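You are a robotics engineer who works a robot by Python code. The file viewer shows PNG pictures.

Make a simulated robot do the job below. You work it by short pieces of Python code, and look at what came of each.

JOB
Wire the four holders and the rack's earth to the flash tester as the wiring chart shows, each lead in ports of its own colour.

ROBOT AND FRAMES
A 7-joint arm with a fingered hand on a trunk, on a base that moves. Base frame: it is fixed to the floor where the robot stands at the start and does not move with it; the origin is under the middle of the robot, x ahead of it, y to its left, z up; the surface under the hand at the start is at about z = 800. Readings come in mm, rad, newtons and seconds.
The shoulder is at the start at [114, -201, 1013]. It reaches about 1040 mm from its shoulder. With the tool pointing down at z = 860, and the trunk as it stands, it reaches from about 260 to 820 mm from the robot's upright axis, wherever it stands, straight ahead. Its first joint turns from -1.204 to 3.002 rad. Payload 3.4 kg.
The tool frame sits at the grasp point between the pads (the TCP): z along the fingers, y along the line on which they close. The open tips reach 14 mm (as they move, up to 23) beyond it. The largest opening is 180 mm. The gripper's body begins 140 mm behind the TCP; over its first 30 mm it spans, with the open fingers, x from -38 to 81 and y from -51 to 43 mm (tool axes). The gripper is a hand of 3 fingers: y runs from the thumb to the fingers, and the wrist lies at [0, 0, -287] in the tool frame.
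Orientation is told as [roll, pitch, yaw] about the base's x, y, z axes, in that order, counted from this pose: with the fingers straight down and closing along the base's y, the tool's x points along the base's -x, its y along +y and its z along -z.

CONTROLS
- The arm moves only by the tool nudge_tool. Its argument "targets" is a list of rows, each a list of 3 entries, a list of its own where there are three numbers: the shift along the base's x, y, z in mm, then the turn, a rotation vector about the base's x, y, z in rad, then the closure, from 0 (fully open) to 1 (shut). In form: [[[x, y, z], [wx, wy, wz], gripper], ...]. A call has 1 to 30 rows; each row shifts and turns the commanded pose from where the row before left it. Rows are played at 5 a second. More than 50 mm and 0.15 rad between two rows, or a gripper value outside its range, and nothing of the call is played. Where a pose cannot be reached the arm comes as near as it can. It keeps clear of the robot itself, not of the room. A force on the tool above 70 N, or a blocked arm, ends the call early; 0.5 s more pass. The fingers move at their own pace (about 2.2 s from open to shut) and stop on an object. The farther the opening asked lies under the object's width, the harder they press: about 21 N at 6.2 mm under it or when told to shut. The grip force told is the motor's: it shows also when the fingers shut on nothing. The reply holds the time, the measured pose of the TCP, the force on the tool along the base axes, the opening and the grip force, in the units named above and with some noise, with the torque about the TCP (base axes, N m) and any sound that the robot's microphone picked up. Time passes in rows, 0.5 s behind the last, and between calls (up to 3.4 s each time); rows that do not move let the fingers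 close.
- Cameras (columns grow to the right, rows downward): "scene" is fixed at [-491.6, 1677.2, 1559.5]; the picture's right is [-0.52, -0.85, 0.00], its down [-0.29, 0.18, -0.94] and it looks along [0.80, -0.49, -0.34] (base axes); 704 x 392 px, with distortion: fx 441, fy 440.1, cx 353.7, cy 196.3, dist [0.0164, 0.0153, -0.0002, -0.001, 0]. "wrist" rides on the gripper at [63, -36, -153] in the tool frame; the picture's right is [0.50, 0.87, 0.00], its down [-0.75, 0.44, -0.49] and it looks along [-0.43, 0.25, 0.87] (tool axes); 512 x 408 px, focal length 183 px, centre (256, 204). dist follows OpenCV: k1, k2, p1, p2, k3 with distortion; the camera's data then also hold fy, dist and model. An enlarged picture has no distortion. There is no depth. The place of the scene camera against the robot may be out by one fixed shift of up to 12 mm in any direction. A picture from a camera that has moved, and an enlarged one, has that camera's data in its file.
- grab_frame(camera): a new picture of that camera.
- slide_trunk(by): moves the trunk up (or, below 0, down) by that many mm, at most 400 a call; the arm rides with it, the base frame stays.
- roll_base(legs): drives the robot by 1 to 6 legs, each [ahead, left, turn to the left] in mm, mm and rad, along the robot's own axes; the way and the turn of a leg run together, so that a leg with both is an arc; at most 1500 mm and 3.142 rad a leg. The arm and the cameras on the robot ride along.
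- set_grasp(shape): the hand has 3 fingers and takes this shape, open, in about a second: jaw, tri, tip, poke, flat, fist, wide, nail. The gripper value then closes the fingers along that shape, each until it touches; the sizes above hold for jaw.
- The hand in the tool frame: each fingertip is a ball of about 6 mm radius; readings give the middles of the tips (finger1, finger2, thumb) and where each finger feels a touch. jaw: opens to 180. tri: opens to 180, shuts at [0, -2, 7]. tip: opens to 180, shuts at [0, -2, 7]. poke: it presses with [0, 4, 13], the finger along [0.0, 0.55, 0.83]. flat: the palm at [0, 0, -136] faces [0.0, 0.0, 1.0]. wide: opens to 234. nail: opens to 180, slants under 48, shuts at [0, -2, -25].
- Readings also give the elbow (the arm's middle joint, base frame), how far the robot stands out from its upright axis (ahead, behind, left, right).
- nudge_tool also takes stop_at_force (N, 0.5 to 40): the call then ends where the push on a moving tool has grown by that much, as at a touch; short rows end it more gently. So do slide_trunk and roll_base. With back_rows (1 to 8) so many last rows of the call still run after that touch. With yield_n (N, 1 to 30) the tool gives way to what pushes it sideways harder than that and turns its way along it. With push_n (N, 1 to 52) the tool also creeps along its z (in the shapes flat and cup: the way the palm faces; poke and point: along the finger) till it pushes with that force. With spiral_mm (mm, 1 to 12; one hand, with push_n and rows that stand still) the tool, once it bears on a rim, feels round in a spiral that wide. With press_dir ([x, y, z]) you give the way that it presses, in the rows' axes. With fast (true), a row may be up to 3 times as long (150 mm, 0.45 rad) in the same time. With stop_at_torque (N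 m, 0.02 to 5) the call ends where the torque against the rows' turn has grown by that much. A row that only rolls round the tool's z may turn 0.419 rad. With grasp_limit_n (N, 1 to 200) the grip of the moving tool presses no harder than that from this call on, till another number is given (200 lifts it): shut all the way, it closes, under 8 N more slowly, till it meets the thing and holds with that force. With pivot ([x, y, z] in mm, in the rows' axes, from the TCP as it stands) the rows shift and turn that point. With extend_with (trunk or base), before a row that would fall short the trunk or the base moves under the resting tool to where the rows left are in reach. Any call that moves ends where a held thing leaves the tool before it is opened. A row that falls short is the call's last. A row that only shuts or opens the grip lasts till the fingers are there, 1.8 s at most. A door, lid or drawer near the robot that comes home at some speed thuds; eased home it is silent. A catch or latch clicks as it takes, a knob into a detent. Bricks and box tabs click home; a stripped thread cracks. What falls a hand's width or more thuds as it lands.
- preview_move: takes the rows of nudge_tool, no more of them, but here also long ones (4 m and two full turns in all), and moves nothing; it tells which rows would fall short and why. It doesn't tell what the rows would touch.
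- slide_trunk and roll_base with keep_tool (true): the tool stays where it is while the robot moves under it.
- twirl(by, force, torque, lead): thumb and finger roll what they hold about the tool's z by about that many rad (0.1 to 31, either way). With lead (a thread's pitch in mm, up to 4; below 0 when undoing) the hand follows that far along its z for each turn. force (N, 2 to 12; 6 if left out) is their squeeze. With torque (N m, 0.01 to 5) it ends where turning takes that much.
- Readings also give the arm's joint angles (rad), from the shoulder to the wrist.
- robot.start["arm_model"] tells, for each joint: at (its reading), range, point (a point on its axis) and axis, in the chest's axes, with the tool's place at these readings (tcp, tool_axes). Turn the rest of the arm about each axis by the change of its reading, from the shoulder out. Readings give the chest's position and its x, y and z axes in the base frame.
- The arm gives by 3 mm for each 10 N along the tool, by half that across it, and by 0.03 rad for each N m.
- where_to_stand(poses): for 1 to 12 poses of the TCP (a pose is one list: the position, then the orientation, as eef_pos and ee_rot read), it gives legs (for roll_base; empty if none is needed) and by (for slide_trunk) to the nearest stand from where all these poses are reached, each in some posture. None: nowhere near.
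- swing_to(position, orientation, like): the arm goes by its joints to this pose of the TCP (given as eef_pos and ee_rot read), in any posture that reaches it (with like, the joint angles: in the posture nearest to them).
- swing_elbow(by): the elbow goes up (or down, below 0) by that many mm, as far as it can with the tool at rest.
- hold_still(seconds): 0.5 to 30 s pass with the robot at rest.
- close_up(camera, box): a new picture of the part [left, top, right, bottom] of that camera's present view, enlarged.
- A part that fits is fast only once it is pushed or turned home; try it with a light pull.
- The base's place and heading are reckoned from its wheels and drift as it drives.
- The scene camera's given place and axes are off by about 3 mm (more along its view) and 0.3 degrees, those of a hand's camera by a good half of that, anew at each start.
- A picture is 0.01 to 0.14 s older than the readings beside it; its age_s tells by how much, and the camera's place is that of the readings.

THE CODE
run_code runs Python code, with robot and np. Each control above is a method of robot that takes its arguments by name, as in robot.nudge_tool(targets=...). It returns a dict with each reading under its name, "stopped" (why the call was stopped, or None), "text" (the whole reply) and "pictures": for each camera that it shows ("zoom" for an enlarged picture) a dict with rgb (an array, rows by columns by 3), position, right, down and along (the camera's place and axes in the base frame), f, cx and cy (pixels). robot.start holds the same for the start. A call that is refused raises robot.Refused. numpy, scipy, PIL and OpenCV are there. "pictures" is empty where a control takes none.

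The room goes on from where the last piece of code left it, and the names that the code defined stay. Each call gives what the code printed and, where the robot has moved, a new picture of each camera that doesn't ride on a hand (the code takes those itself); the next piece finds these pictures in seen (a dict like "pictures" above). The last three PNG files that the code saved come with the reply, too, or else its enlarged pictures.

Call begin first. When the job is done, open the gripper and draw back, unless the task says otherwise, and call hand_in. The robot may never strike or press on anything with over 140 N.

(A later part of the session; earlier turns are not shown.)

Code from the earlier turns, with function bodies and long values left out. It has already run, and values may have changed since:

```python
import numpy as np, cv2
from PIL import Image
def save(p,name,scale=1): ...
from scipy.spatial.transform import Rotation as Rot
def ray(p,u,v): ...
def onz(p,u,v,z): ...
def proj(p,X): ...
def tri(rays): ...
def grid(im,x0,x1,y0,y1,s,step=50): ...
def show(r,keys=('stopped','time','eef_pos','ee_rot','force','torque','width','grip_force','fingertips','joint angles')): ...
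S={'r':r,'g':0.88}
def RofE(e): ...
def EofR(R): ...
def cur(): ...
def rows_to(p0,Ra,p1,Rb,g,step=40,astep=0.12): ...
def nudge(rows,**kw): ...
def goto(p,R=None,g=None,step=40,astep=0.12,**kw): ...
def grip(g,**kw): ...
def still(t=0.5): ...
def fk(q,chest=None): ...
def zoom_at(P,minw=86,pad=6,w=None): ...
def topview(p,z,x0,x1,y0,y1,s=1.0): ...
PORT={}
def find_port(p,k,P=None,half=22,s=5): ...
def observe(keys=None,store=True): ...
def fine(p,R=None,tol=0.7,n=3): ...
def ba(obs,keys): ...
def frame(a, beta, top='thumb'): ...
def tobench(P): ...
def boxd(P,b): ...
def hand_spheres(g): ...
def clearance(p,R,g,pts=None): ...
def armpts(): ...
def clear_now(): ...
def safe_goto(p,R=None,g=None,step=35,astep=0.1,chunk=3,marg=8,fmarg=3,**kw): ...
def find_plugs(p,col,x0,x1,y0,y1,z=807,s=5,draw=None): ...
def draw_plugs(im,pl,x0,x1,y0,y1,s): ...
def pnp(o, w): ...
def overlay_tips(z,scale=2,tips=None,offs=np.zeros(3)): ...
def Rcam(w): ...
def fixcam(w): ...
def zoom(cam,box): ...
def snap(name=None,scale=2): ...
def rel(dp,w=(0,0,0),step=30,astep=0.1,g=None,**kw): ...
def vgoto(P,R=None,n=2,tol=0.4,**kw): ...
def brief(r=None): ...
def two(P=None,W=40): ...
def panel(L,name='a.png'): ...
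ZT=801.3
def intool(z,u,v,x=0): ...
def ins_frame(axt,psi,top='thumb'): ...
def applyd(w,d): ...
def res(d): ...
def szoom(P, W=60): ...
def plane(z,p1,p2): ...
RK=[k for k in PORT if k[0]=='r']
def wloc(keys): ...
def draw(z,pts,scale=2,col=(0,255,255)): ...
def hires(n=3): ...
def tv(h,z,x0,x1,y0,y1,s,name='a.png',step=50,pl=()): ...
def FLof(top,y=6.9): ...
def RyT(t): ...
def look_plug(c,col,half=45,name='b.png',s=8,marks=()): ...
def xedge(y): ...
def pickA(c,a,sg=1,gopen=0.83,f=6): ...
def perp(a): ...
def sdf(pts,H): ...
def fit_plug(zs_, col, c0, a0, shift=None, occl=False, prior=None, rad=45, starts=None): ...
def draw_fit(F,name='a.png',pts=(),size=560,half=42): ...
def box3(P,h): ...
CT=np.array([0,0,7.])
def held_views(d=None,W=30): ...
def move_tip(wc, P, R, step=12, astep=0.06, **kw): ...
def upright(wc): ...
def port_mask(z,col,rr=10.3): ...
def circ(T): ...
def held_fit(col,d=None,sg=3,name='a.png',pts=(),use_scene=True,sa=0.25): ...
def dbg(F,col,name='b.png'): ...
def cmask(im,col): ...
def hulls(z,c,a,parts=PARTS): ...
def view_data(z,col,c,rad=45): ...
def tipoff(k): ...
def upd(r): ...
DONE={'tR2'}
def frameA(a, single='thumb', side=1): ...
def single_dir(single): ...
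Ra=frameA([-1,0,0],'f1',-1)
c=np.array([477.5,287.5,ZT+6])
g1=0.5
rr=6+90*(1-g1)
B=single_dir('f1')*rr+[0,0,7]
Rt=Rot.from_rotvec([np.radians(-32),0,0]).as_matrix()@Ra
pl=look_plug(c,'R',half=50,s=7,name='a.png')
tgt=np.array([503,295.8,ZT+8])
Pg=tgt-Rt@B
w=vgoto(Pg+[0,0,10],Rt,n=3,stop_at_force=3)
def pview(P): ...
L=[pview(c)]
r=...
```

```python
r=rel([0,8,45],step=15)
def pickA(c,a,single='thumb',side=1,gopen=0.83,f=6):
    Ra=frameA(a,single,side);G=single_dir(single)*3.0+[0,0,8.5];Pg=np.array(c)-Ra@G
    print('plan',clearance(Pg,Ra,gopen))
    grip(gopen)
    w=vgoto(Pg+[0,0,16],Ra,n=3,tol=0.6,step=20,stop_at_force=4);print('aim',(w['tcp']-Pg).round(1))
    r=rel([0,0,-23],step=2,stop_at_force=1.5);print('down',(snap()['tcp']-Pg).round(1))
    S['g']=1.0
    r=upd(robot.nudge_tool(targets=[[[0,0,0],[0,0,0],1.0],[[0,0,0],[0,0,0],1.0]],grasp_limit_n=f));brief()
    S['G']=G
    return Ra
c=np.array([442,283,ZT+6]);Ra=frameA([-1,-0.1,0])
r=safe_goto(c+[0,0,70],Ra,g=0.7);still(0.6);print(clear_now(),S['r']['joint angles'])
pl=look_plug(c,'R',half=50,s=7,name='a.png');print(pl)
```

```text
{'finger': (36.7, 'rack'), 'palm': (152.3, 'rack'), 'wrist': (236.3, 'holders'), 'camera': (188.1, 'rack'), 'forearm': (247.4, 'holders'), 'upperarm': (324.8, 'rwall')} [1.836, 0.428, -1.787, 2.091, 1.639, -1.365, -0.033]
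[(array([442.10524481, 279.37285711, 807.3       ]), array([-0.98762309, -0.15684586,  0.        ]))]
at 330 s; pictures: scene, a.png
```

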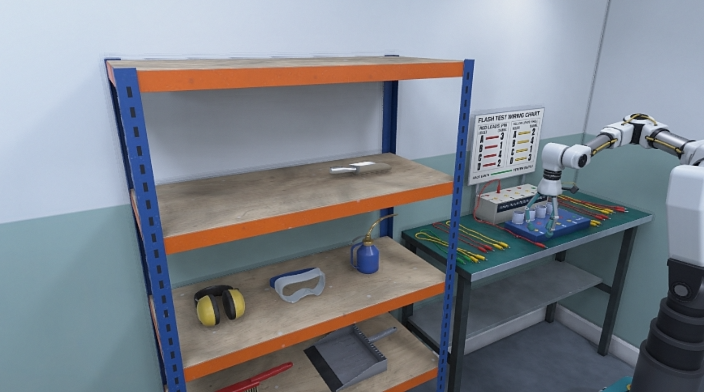

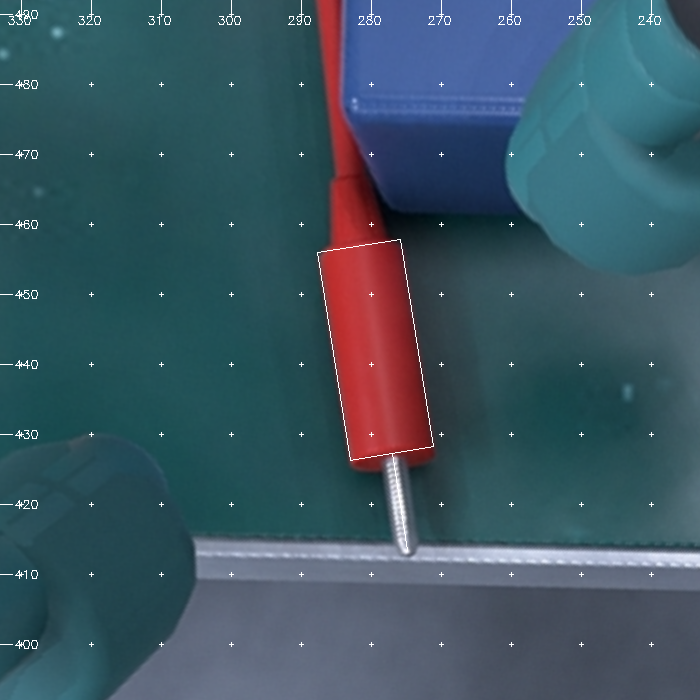

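```python
c,a=pl[0];c=c+a*0.5
Ra=pickA(c,np.array([-1,-0.1,0]))
r=rel([-5,3,5],step=3)
w=snap();y=305
tgt=np.array([xedge(y)-45,y,ZT+14]);r=rel(tgt-(w['tcp']+w['R']@S['G']),step=6,stop_at_force=2);brief()
save(szoom([600,250,850],150),'b.png',2)
```

```text
plan {'finger': (4.6, 'rack'), 'palm': (92.0, 'rack'), 'wrist': (183.2, 'holders'), 'camera': (133.7, 'rack')}
aim [ 0.5  0.1 15.8]
STOP: stopped in row 11: the force on the tool changed by as much as was ask
down [-0.4 -0.8 -1. ]
time: 339.5 | eef_pos: [441.3, 281.3, 814.9] | ee_rot: [0.001, 0.003, 0.097] | force: [-1.0, 2.7, 1.6] | mean force: [-0.23, 0.3, 0.72] | torque: [0.02, 0.01, 0.03] | width: 14.5 | grip_force: 5.9 | fingertips: [[6.8, 6.3, 6.5], [-8.6, 6.5, 5.1], [0.0, -13.0, 6.9]] | touch: [[6.1, 1.8, 7.0], [-9.3, 2.9, 6.3], [0.8, -9.4, 7.0]]
time: 343.9 | eef_pos: [367.3, 306.2, 825.5] | ee_rot: [-0.001, 0.002, 0.097] | force: [0.1, 0.3, -0.2] | torque: [0.04, -0.03, 0.01] | width: 14.9 | grip_force: 4.3 | fingertips: [[6.8, 6.3, 6.5], [-10.4, 6.7, 5.7], [0.6, -14.4, 6.8]] | touch: [[7.2, 2.2, 6.4], [-9.5, 2.2, 6.6], [-1.0, -9.4, 7.8]]
at 344 s; pictures: scene, b.png
```

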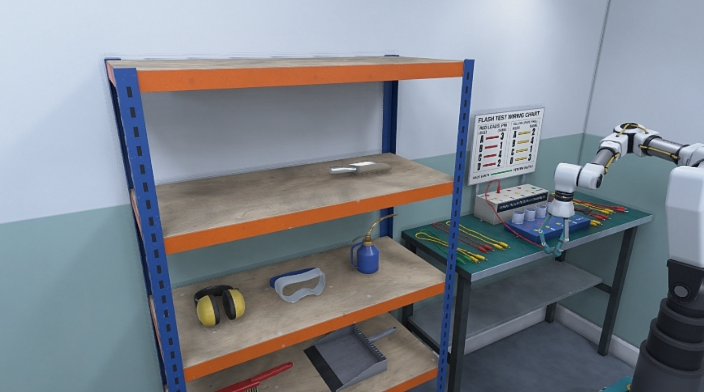

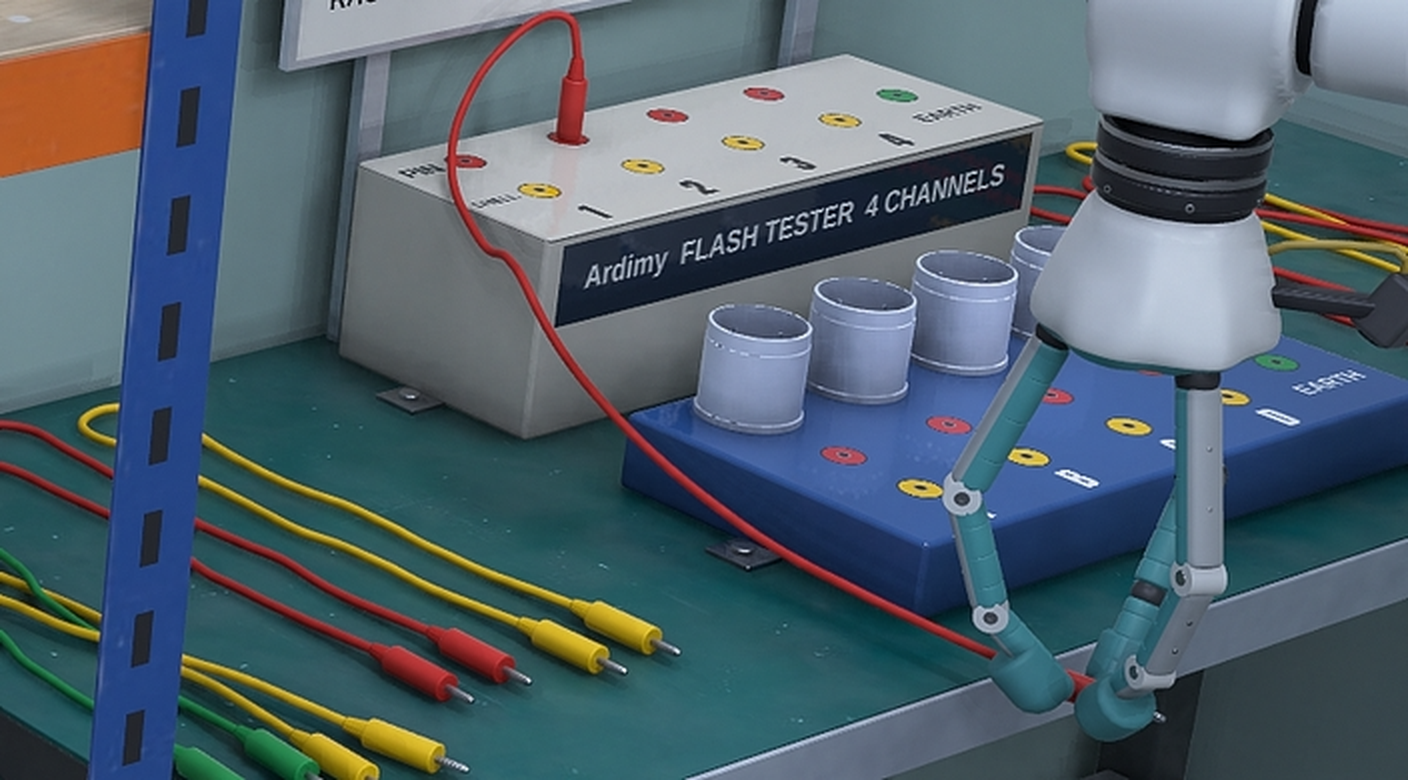

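```python
r=rel([-27,0,-14],step=4,stop_at_force=1.5);brief()
r=grip(0.75);r=rel([-10,0,35],step=15);still(2.0)
Ph=np.array([398,y,752.])
Rc=frame([-1,0,0],np.radians(-33),'thumb')
r=safe_goto(Ph-Rc[:,2]*70+[-15,0,0],Rc,g=0.6);still(1.0);print(clear_now(),S['r']['joint angles'])
zs=szoom(Ph,45);z1=zoom_at(box3(Ph,32))
F=fit_plug([z1,zs],'R',Ph,[0,0,-1],shift=[0.01,3]);print(F['c'],F['a'],F['sh'][1],F['inl'])
draw_fit(F);save(szoom([600,250,850],150),'b.png',1.5)
```

```text
time: 346.1 | eef_pos: [338.5, 307.0, 811.0] | ee_rot: [-0.001, 0.003, 0.097] | force: [-0.4, -0.6, -0.1] | torque: [0.0, -0.01, 0.01] | width: 14.9 | grip_force: 4.2 | fingertips: [[6.8, 6.3, 6.5], [-10.4, 6.7, 5.7], [0.6, -14.4, 6.8]] | touch: [[5.9, 2.7, 7.3], [-10.4, 2.5, 6.8], [-0.3, -9.1, 7.7]]
PREVIEW would fall short: row 3, 4, 5 (row 3: joint 4, 6 at its end (1 is at the shoulder); short by 3.0 mm and 0.175 rad; another posture of the arm reaches the last pose; with extend_with the robot looks for a place from which the rows are in reach)
fingertips at the last pose, as now bent (base frame): [[362.0, 330.0, 813.0], [362.0, 281.0, 814.0], [325.0, 305.0, 790.0]]
{'finger': (59.0, 'table'), 'palm': (165.5, 'rack'), 'wrist': (250.5, 'rack'), 'camera': (225.4, 'table'), 'forearm': (261.2, 'rack'), 'upperarm': (314.5, 'rack')} [1.778, 0.367, -1.805, 2.353, 1.517, -1.361, 0.307]
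[386.80205287 302.22696758 733.56992483] [-0.33355413  0.0311667  -0.94221562] [ 3.28742132 -4.47191252 -0.14088285] [(207, 352), (377, 522)]
at 352 s; pictures: scene, a.png, b.png
```

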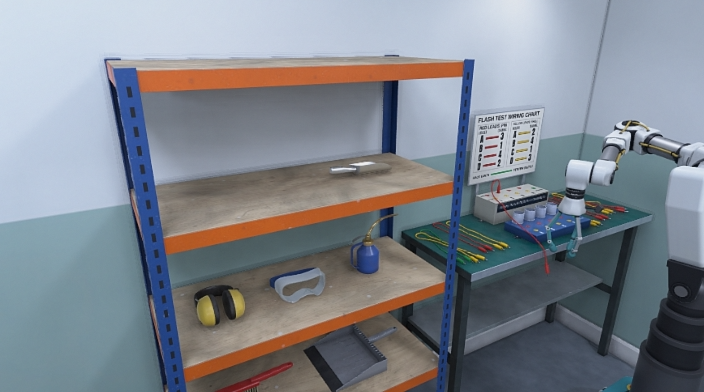

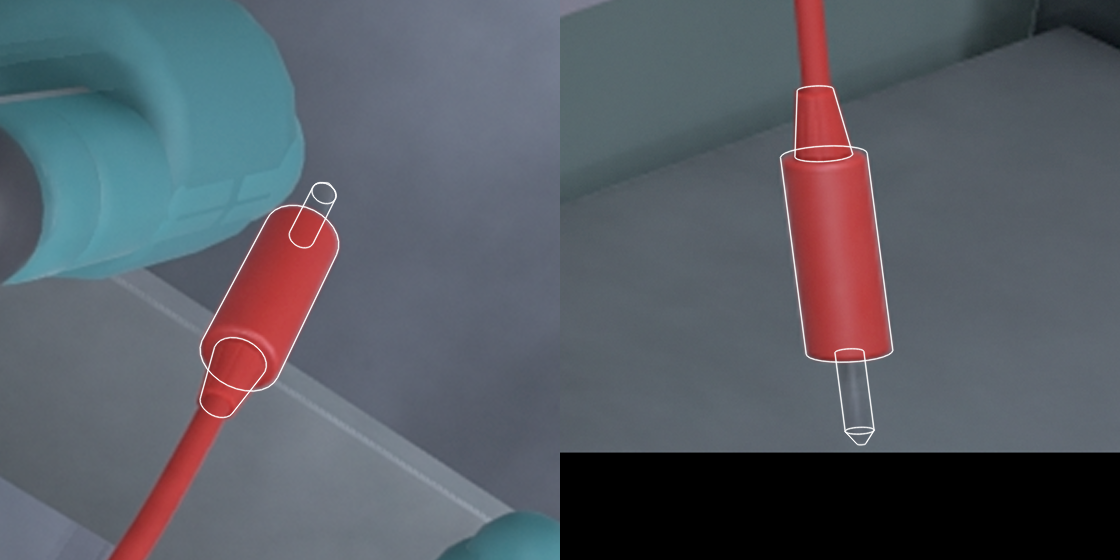

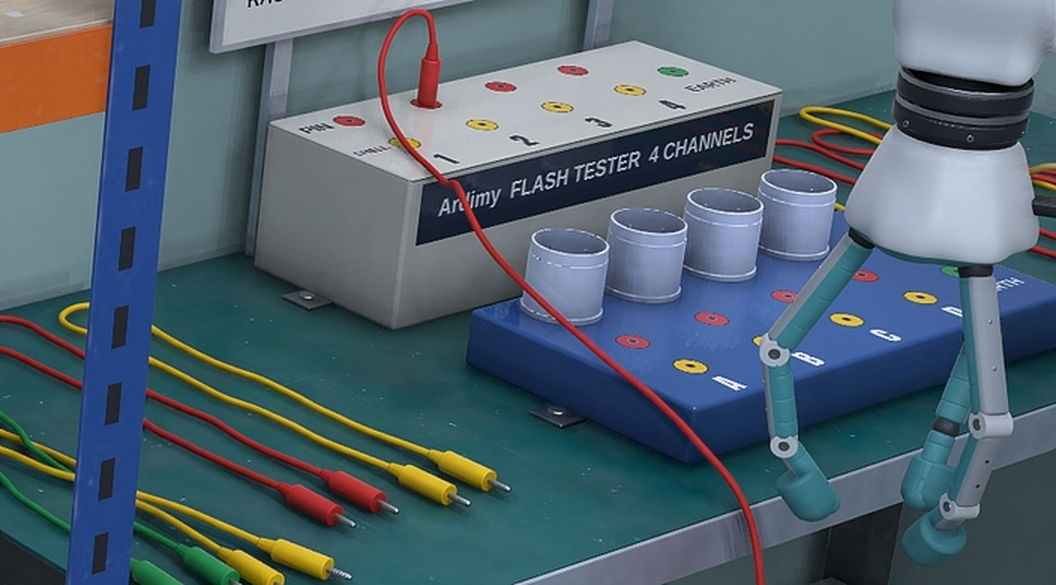

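```python
def hang_fit(col,c0,a0,occl=False,name='a.png',scene=True,h=30):
    z1=zoom_at(box3(c0,h));V=[z1]+([szoom(c0,42)] if scene else [])
    F=fit_plug(V,col,np.array(c0,float),a0,shift=[0.01,3][:len(V)],occl=occl);print('hang',F['c'].round(1),F['a'].round(3),F['sh'][-1].round(1),F['inl'])
    if name: draw_fit(F,name)
    return F
def chuck(F,col,Rc,s=7,gopen=0.85,scene=True):
    C=F['c']-F['a']*s;Pg=C-Rc@CT;print('plan',clearance(Pg,Rc,gopen))
    hd=Rc[:,2].copy();hd[2]=0
    back=np.array([-1.,0,0])
    r=safe_goto(Pg+back*34+[0,0,16],Rc,g=gopen,step=20)
    if r is None: return None
    still(0.8)
    F=hang_fit(col,F['c'],F['a'],occl=True,scene=scene)
    C=F['c']-F['a']*s;Pg=C-Rc@CT
    w=vgoto(Pg+back*15+[0,0,1],Rc,n=2,step=10)
    r=rel(Pg-w['tcp'],step=2.5,stop_at_force=1.5);print('at',(snap()['tcp']-Pg).round(1))
    L=[two(C)]
    S['g']=1.0
    r=upd(robot.nudge_tool(targets=[[[0,0,0],[0,0,0],1.0]]*3,grasp_limit_n=6));L.append(two(C))
    r=upd(robot.nudge_tool(targets=[[[0,0,0],[0,0,0],1.0]]*4,grasp_limit_n=14));brief();L.append(two(C))
    panel(L,'b.png')
    return F
Rc=frame([-1,0,0],np.radians(-20),'thumb')
F=chuck(F,'R',Rc);print(S['r']['joint angles'])
```

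```text
plan {'finger': (2.4, 'table'), 'palm': (78.3, 'table'), 'wrist': (176.1, 'rack'), 'camera': (119.0, 'table')}
hang [385.9 304.1 736.8] [-0.308  0.023 -0.951] [ 3.3 -2.5 -0.1] [(197, 364), (169, 234)]
at [-3.1  1.1  0.7]
time: 363.5 | eef_pos: [386.2, 302.5, 751.2] | ee_rot: [0.35, 0.0, -1.573] | force: [0.1, -0.5, 0.0] | mean force: [-0.13, -0.06, 0.02] | torque: [0.02, 0.0, -0.01] | width: 9.2 | grip_force: 14.0 | fingertips: [[7.3, 4.1, 6.7], [-11.4, 5.1, 7.7], [0.5, -6.1, 5.0]] | touch: [[3.8, 3.9, 7.1], [-8.4, 4.8, 7.2], [-1.1, -3.3, 6.1]]
[1.429, 0.37, -1.927, 2.342, 0.789, -1.593, 2.066]
at 364 s; pictures: scene, a.png, b.png
```

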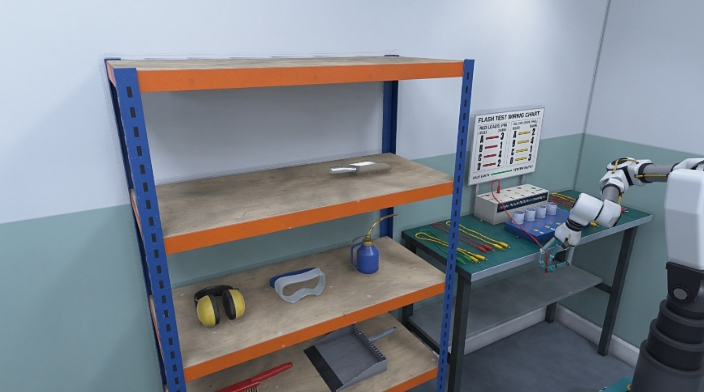

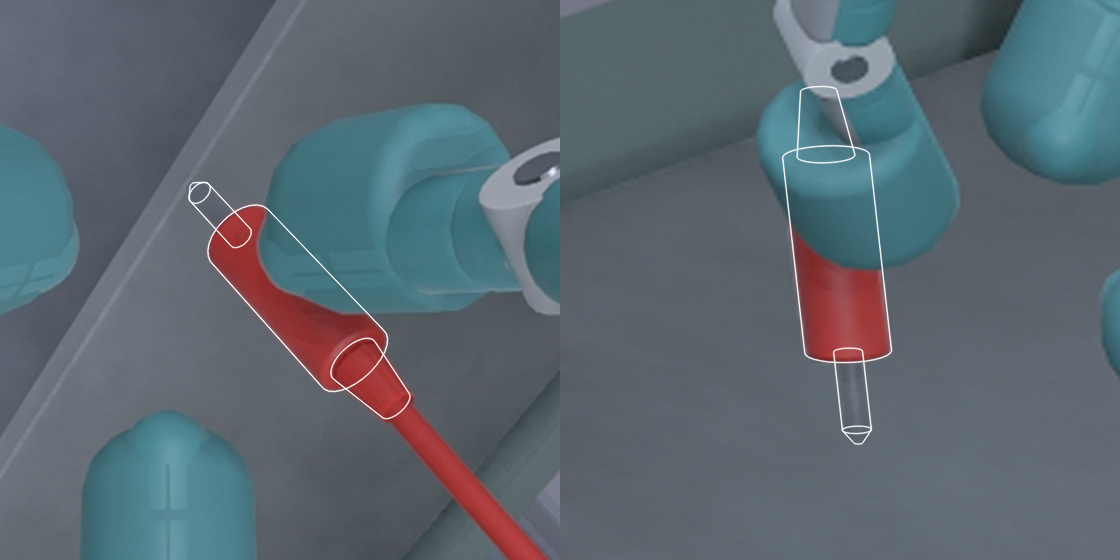

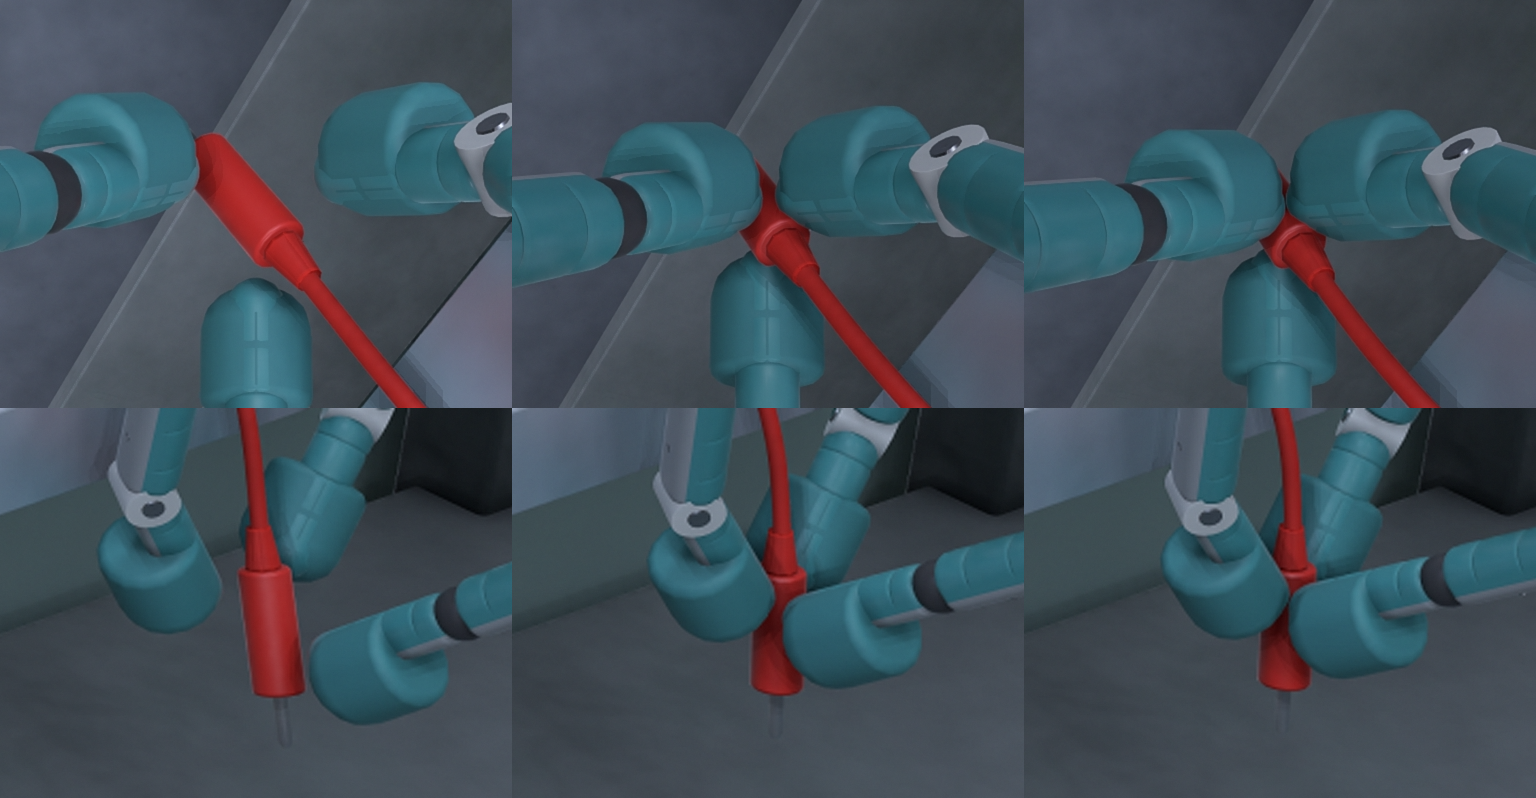

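```python
r=grip(0.86);still(0.8)
F=hang_fit('R',F['c'],F['a'],occl=True)
C=F['c']-F['a']*7;Pg=C-Rc@CT+[1,0,0]
w=vgoto(Pg,Rc,n=3,step=2,stop_at_force=1.5);print('at',(w['tcp']-Pg).round(1));brief()
L=[two(C)]
S['g']=1.0
r=upd(robot.nudge_tool(targets=[[[0,0,0],[0,0,0],1.0]]*3,grasp_limit_n=6));brief();L.append(two(C))
r=upd(robot.nudge_tool(targets=[[[0,0,0],[0,0,0],1.0]]*4,grasp_limit_n=14));brief();L.append(two(C))
panel(L,'b.png')
```

```text
hang [388.1 302.6 733.8] [-0.312  0.027 -0.95 ] [ 3.9 -3.1 -0.2] [(206, 328), (366, 460)]
at [0.1 1.1 0.9]
time: 368.1 | eef_pos: [386.2, 301.5, 748.5] | ee_rot: [0.355, -0.001, -1.575] | force: [0.4, -0.3, -0.8] | torque: [0.01, 0.03, -0.02] | width: 26.1 | grip_force: 0.2 | fingertips: [[16.1, 8.5, 6.7], [-16.4, 9.8, 7.1], [-0.4, -19.0, 7.1]]
time: 369.7 | eef_pos: [387.9, 300.7, 748.0] | ee_rot: [0.355, -0.001, -1.575] | force: [-0.1, 0.2, 0.1] | mean force: [0.19, 0.18, -0.1] | torque: [0.01, 0.0, 0.02] | width: 10.6 | grip_force: 6.5 | fingertips: [[10.4, 5.4, 6.5], [-10.3, 5.0, 6.6], [0.2, -9.3, 6.5]] | touch: [[6.1, 4.4, 7.6], [-5.7, 4.3, 6.0], [-0.2, -5.2, 8.2]]
time: 370.6 | eef_pos: [387.8, 300.8, 747.9] | ee_rot: [0.355, -0.001, -1.575] | force: [-0.3, 0.0, 0.4] | mean force: [0.27, -0.3, 0.07] | torque: [-0.01, -0.01, -0.01] | width: 11.4 | grip_force: 14.5 | fingertips: [[9.4, 4.9, 7.2], [-9.2, 4.8, 7.4], [-0.6, -7.4, 5.4]] | touch: [[5.7, 4.2, 5.8], [-6.2, 4.7, 5.9], [0.8, -3.2, 7.1]]
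at 371 s; pictures: scene, a.png, b.png
```

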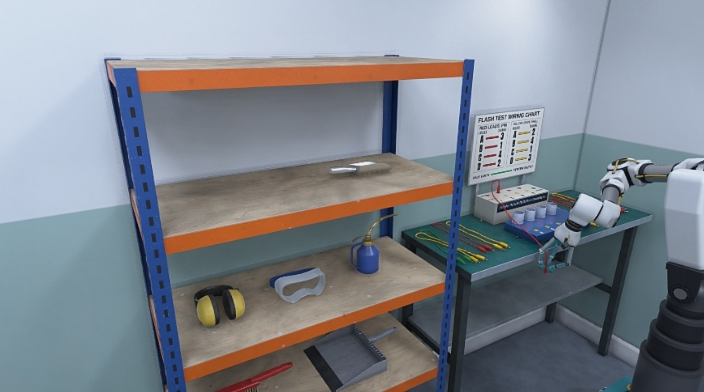

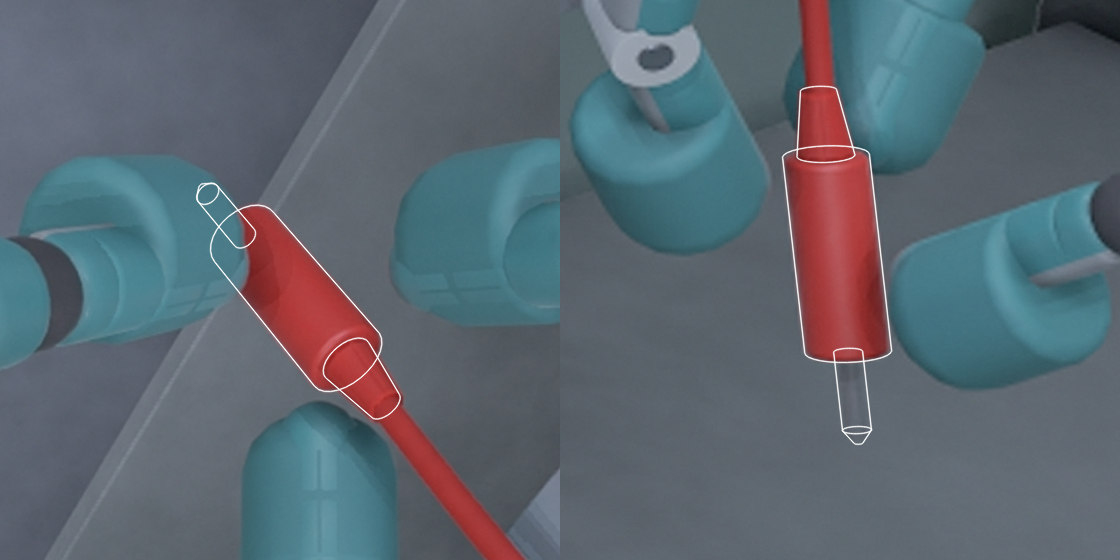

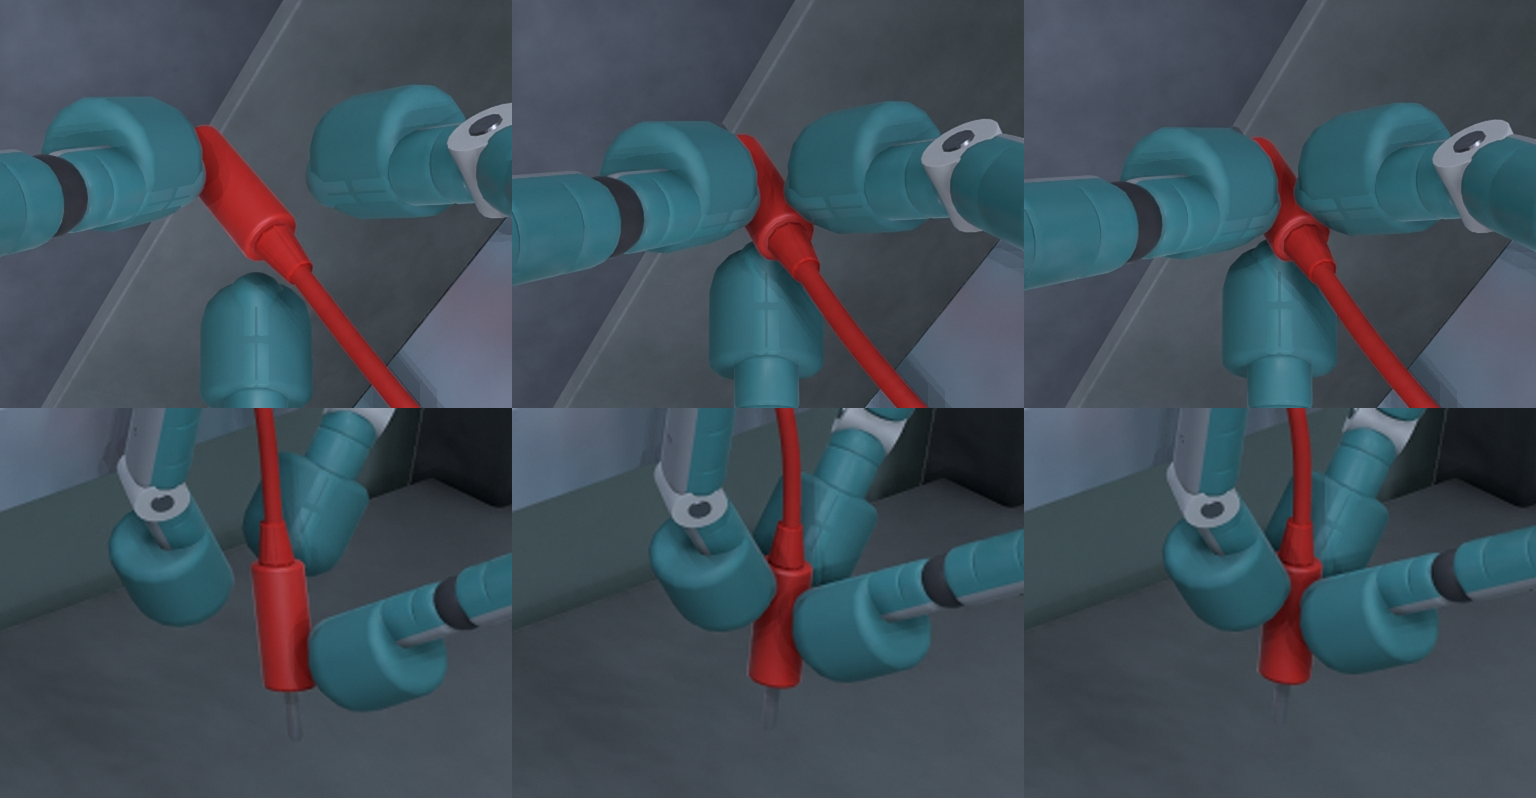

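```python
HELD={'c':np.array([0,0,14.]),'a':np.array([0,-0.33,0.944])};HELD['tip']=HELD['c']+29*HELD['a']
Ri=ins_frame(HELD['a'],0.0)
r=rel([-8,0,40],step=10,stop_at_force=3)
r=safe_goto([420,290,920],Ri,step=20);r=safe_goto([520,200,1080],Ri,step=25);r=safe_goto([600,40,1090],Ri,step=25)
brief();a1=szoom([640,130,930],150)['rgb']
k='rRD'
r=safe_goto(PORT[k]+[0,0,90]-Ri@HELD['tip'],Ri,step=20);r=safe_goto(PORT[k]+[0,0,36]-Ri@HELD['tip'],Ri,step=15);still(0.8);brief();print(clear_now())
a2=szoom([640,130,900],150)['rgb'];Image.fromarray(np.hstack([a1,a2])).save('b.png')
wc,d,q=wloc(RK);print(d,q)
F=held_fit('R',d,sg=0.4,name='a.png',pts=[PORT[k]]);print('tip-port',F['c']+29*F['a']-PORT[k])
```

```text
time: 382.2 | eef_pos: [599.3, 41.6, 1089.2] | ee_rot: [0.336, -0.002, -1.571] | force: [0.5, -0.2, -0.7] | torque: [0.02, -0.01, 0.03] | width: 9.9 | grip_force: 13.7 | fingertips: [[8.9, 6.3, 7.3], [-9.5, 6.9, 5.5], [0.1, -6.9, 6.2]] | touch: [[5.6, 4.5, 5.1], [-5.7, 5.0, 6.9], [-0.2, -3.4, 8.4]]
time: 387.4 | eef_pos: [533.6, 28.6, 915.6] | ee_rot: [0.342, 0.006, -1.571] | force: [-1.6, -0.2, -1.0] | mean force: [-0.24, -0.17, -0.22] | torque: [0.0, 0.04, 0.05] | width: 10.1 | grip_force: 14.2 | fingertips: [[9.0, 5.8, 5.8], [-9.5, 6.9, 5.5], [0.1, -6.9, 6.2]] | touch: [[4.3, 5.2, 5.5], [-5.7, 5.1, 5.9], [-0.3, -2.9, 6.9]]
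{'finger': (36.6, 'holders'), 'palm': (153.7, 'holders'), 'wrist': (255.3, 'holders'), 'camera': (184.1, 'holders'), 'forearm': (121.6, 'rwall'), 'upperarm': (128.6, 'rwall')}
[-1.01267254e+00 -4.93257316e+00  7.32304609e-02  8.45994112e-04
 -3.76720329e-03 -2.00151732e-04] (5, np.float64(0.44))
held c [ 0.05 -0.14 14.28] a [-0.02  -0.321  0.947] tip [-0.52 -9.45 41.74] circ [-0.5  3. ] world a [ 0.02  -0.014 -1.   ] sh [-0.02 -0.91 -0.13] [(156, 489), (153, 616)]
tip-port [ 0.75488678 -0.76789225 34.34246528]
at 387 s; pictures: scene, b.png, a.png
```

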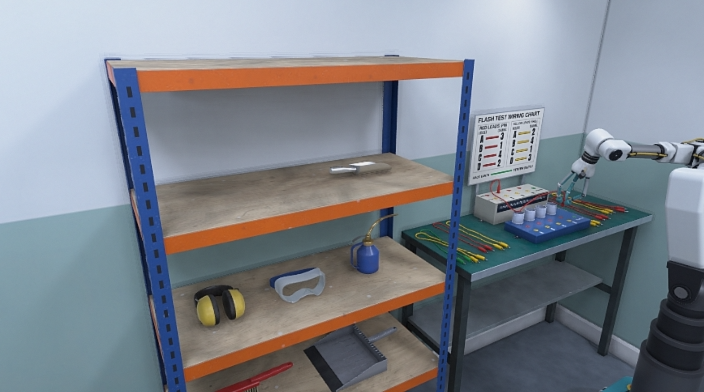

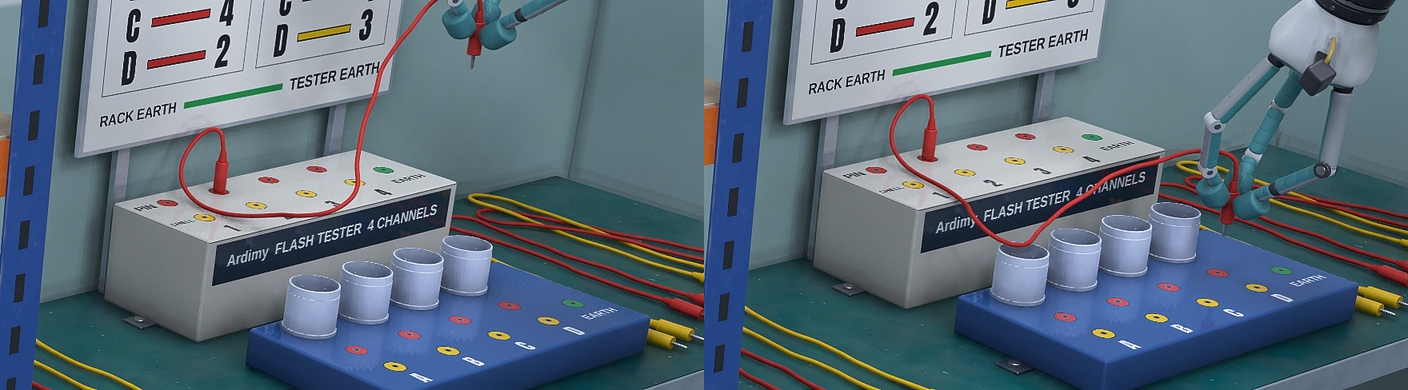

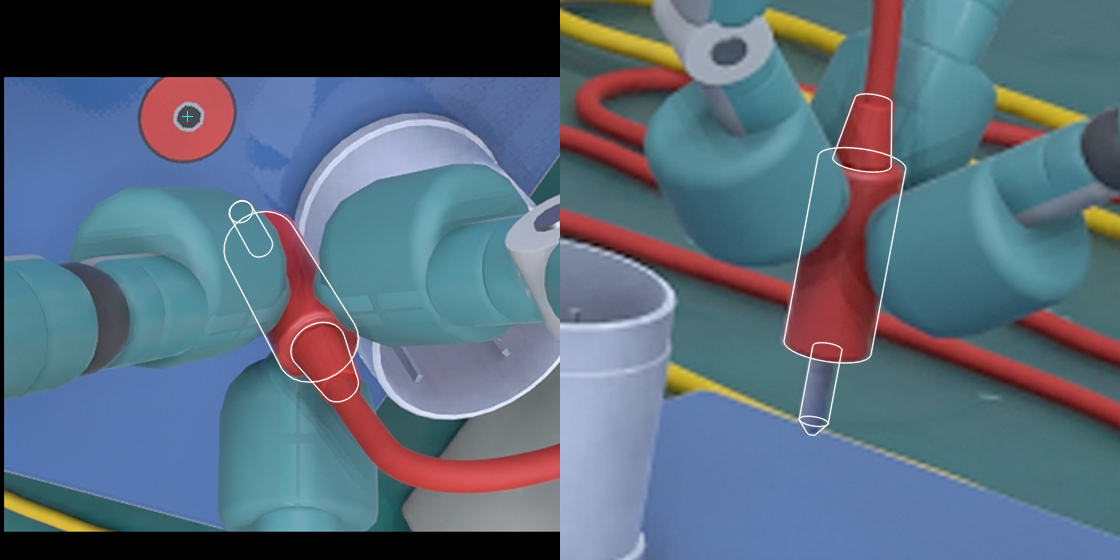

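```python
def fz(): return still(0.5)['mean force'][2]
def enter(k,bias=(0,0)):
    b=np.array([bias[0],bias[1],0.])
    e,wc,d,q=tipoff(k);e=e-b
    a=wc['R']@HELD['a'];tilt=np.degrees(np.arccos(min(1,-a[2])))
    if tilt>1.5:
        move_tip(wc,PORT[k]+b+[0,0,max(14,min(e[2],25))],upright(wc),stop_at_force=4);still(0.5);e,wc,d,q=tipoff(k);e=e-b
    r=rel(-e+[0,0,10],step=7,stop_at_force=3)
    if r['stopped']: brief();return False
    for i in range(5):
        still(0.5);e,wc,d,q=tipoff(k);e=e-b
        if np.hypot(*e[:2])<0.45 and e[2]<5: break
        r=rel(-e+[0,0,3],step=4,stop_at_force=3)
    print('hover',e.round(2),q,'tilt',round(tilt,1))
    r=rel([0,0,-12],step=1.2,stop_at_force=3.5);f=fz();e,wc,d,q=tipoff(k);print('enter',e.round(2),q,'f',f)
    return e[2]<-4.0
def seat(k):
    upd(robot.nudge_tool(targets=[[[0,0,0],[0,0,0],1.0]]*3,grasp_limit_n=200))
    log=[]
    for i in range(14):
        r=rel([0,0,-3 if i<2 else -2],step=1,stop_at_force=9);f=fz();e,wc,d,q=tipoff(k);log.append((round(e[2],1),round(f,1)))
        if r['stopped'] and 'left' in r['stopped']: break
        if (e[2]<-15.0 and f>13.5) or f>21: break
    print('seat',log,e.round(1));brief()
    return e[2]<-14.5
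def pulltest(k):
    log=[]
    for i in range(16):
        f0=S['r'].get('mean force',[0,0,10])[2]
        r=rel([0,0,3 if f0>6 else 1.2],step=1.2);f=fz();log.append(round(f,1))
        if f<-2.5: break
    e,wc,d,q=tipoff(k);print('pull',log,e.round(1))
    ok=f<-2.5 and e[2]<-13
    for i in range(8):
        r=rel([0,0,-1.5],step=1);f=fz()
        if f>-0.5: break
    return ok
def letgo(k,back=None,g=0.86):
    grip(g);p,R=cur()
    if back is None:
        back=-R[:,2].copy();back[2]=0;back/=np.linalg.norm(back)
    L=[two(PORT[k]+[0,0,15],30)]
    rel(back*6+[0,0,22],step=8,stop_at_force=3);rel(back*24+[0,0,16],step=8,stop_at_force=3);rel(back*20+[0,0,50],step=12,stop_at_force=3);still(0.5)
    L.append(two(PORT[k]+[0,0,15],30));panel(L,'a.png');DONE.add(k)
if enter(k):
    if seat(k): print('holds',pulltest(k))
panel([two(PORT[k]+[0,0,15],30)])
```

```text
hover [-0.27 -0.17  3.18] (4, np.float64(0.32)) tilt 1.6
STOP: stopped in row 10: the force on the tool changed by as much as was ask
enter [-0.04 -0.25 -6.19] (4, np.float64(0.28)) f 1.38
NOTE: heard: snap
seat [(np.float64(-7.2), 3.9), (np.float64(-10.0), 4.8), (np.float64(-10.8), 7.1), (np.float64(-11.5), 8.7), (np.float64(-12.1), 10.6), (np.float64(-12.8), 12.2), (np.float64(-16.3), 9.0), (np.float64(-16.8), 12.9), (np.float64(-17.0), 15.3)] [  0.9   0.  -17. ]
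time: 407.8 | eef_pos: [532.8, 30.3, 863.7] | ee_rot: [0.329, 0.019, -1.573] | force: [-2.7, -1.6, 15.4] | mean force: [-3.66, -1.83, 15.35] | torque: [-0.03, 0.0, 0.01] | width: 10.5 | grip_force: 21.4 | fingertips: [[7.7, 7.4, 6.3], [-9.9, 7.2, 5.6], [1.2, -6.5, 6.0]] | touch: [[5.4, 6.3, 5.8], [-6.0, 6.5, 6.0], [0.4, -2.7, 6.8]]
pull [12.2, 6.8, 3.2, 1.4, -3.6] [  0.2  -0.5 -15.2]
holds True
at 416 s; pictures: scene, a.png
```

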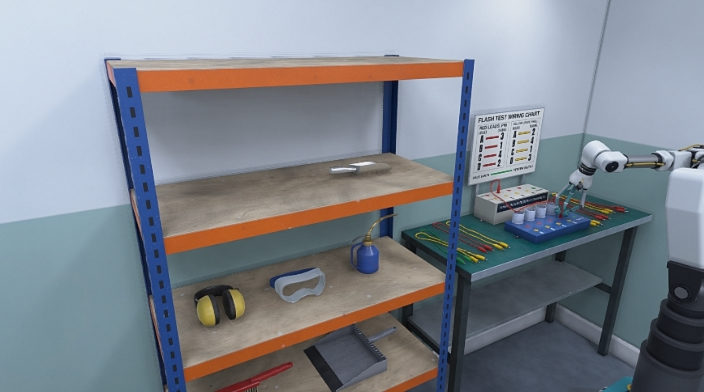

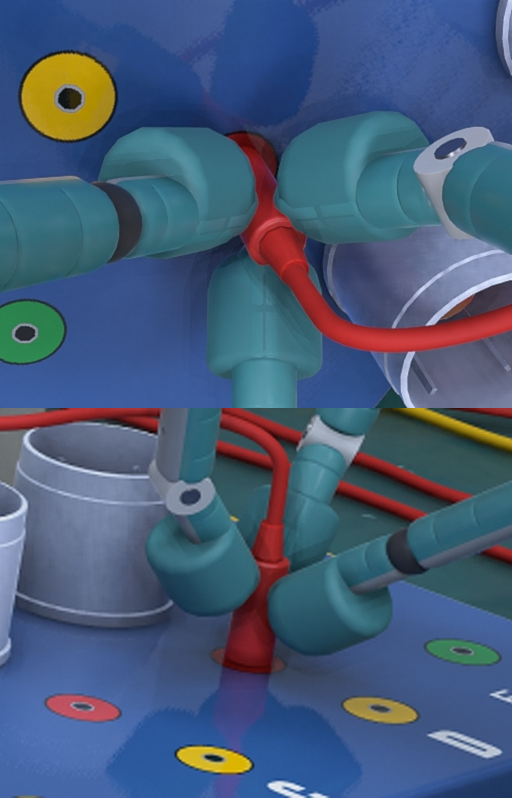

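```python
letgo(k)
def survey(P,z,box,s,name='b.png',g=0.0,R=None):
    r=safe_goto(P,R if R is not None else frame([-1,0,0],np.radians(-10),'thumb'),g=g);still(0.6)
    h=hires(3);tv(h,z,*box,s,name);return h
r=safe_goto([500,60,1020])
h=survey([520,260,1060],ZT+6,(380,860,-100,700),1.8)
save(szoom([640,200,880],130),'c.png',2)
```

```text
at 428 s; pictures: scene, a.png, b.png, c.png
```

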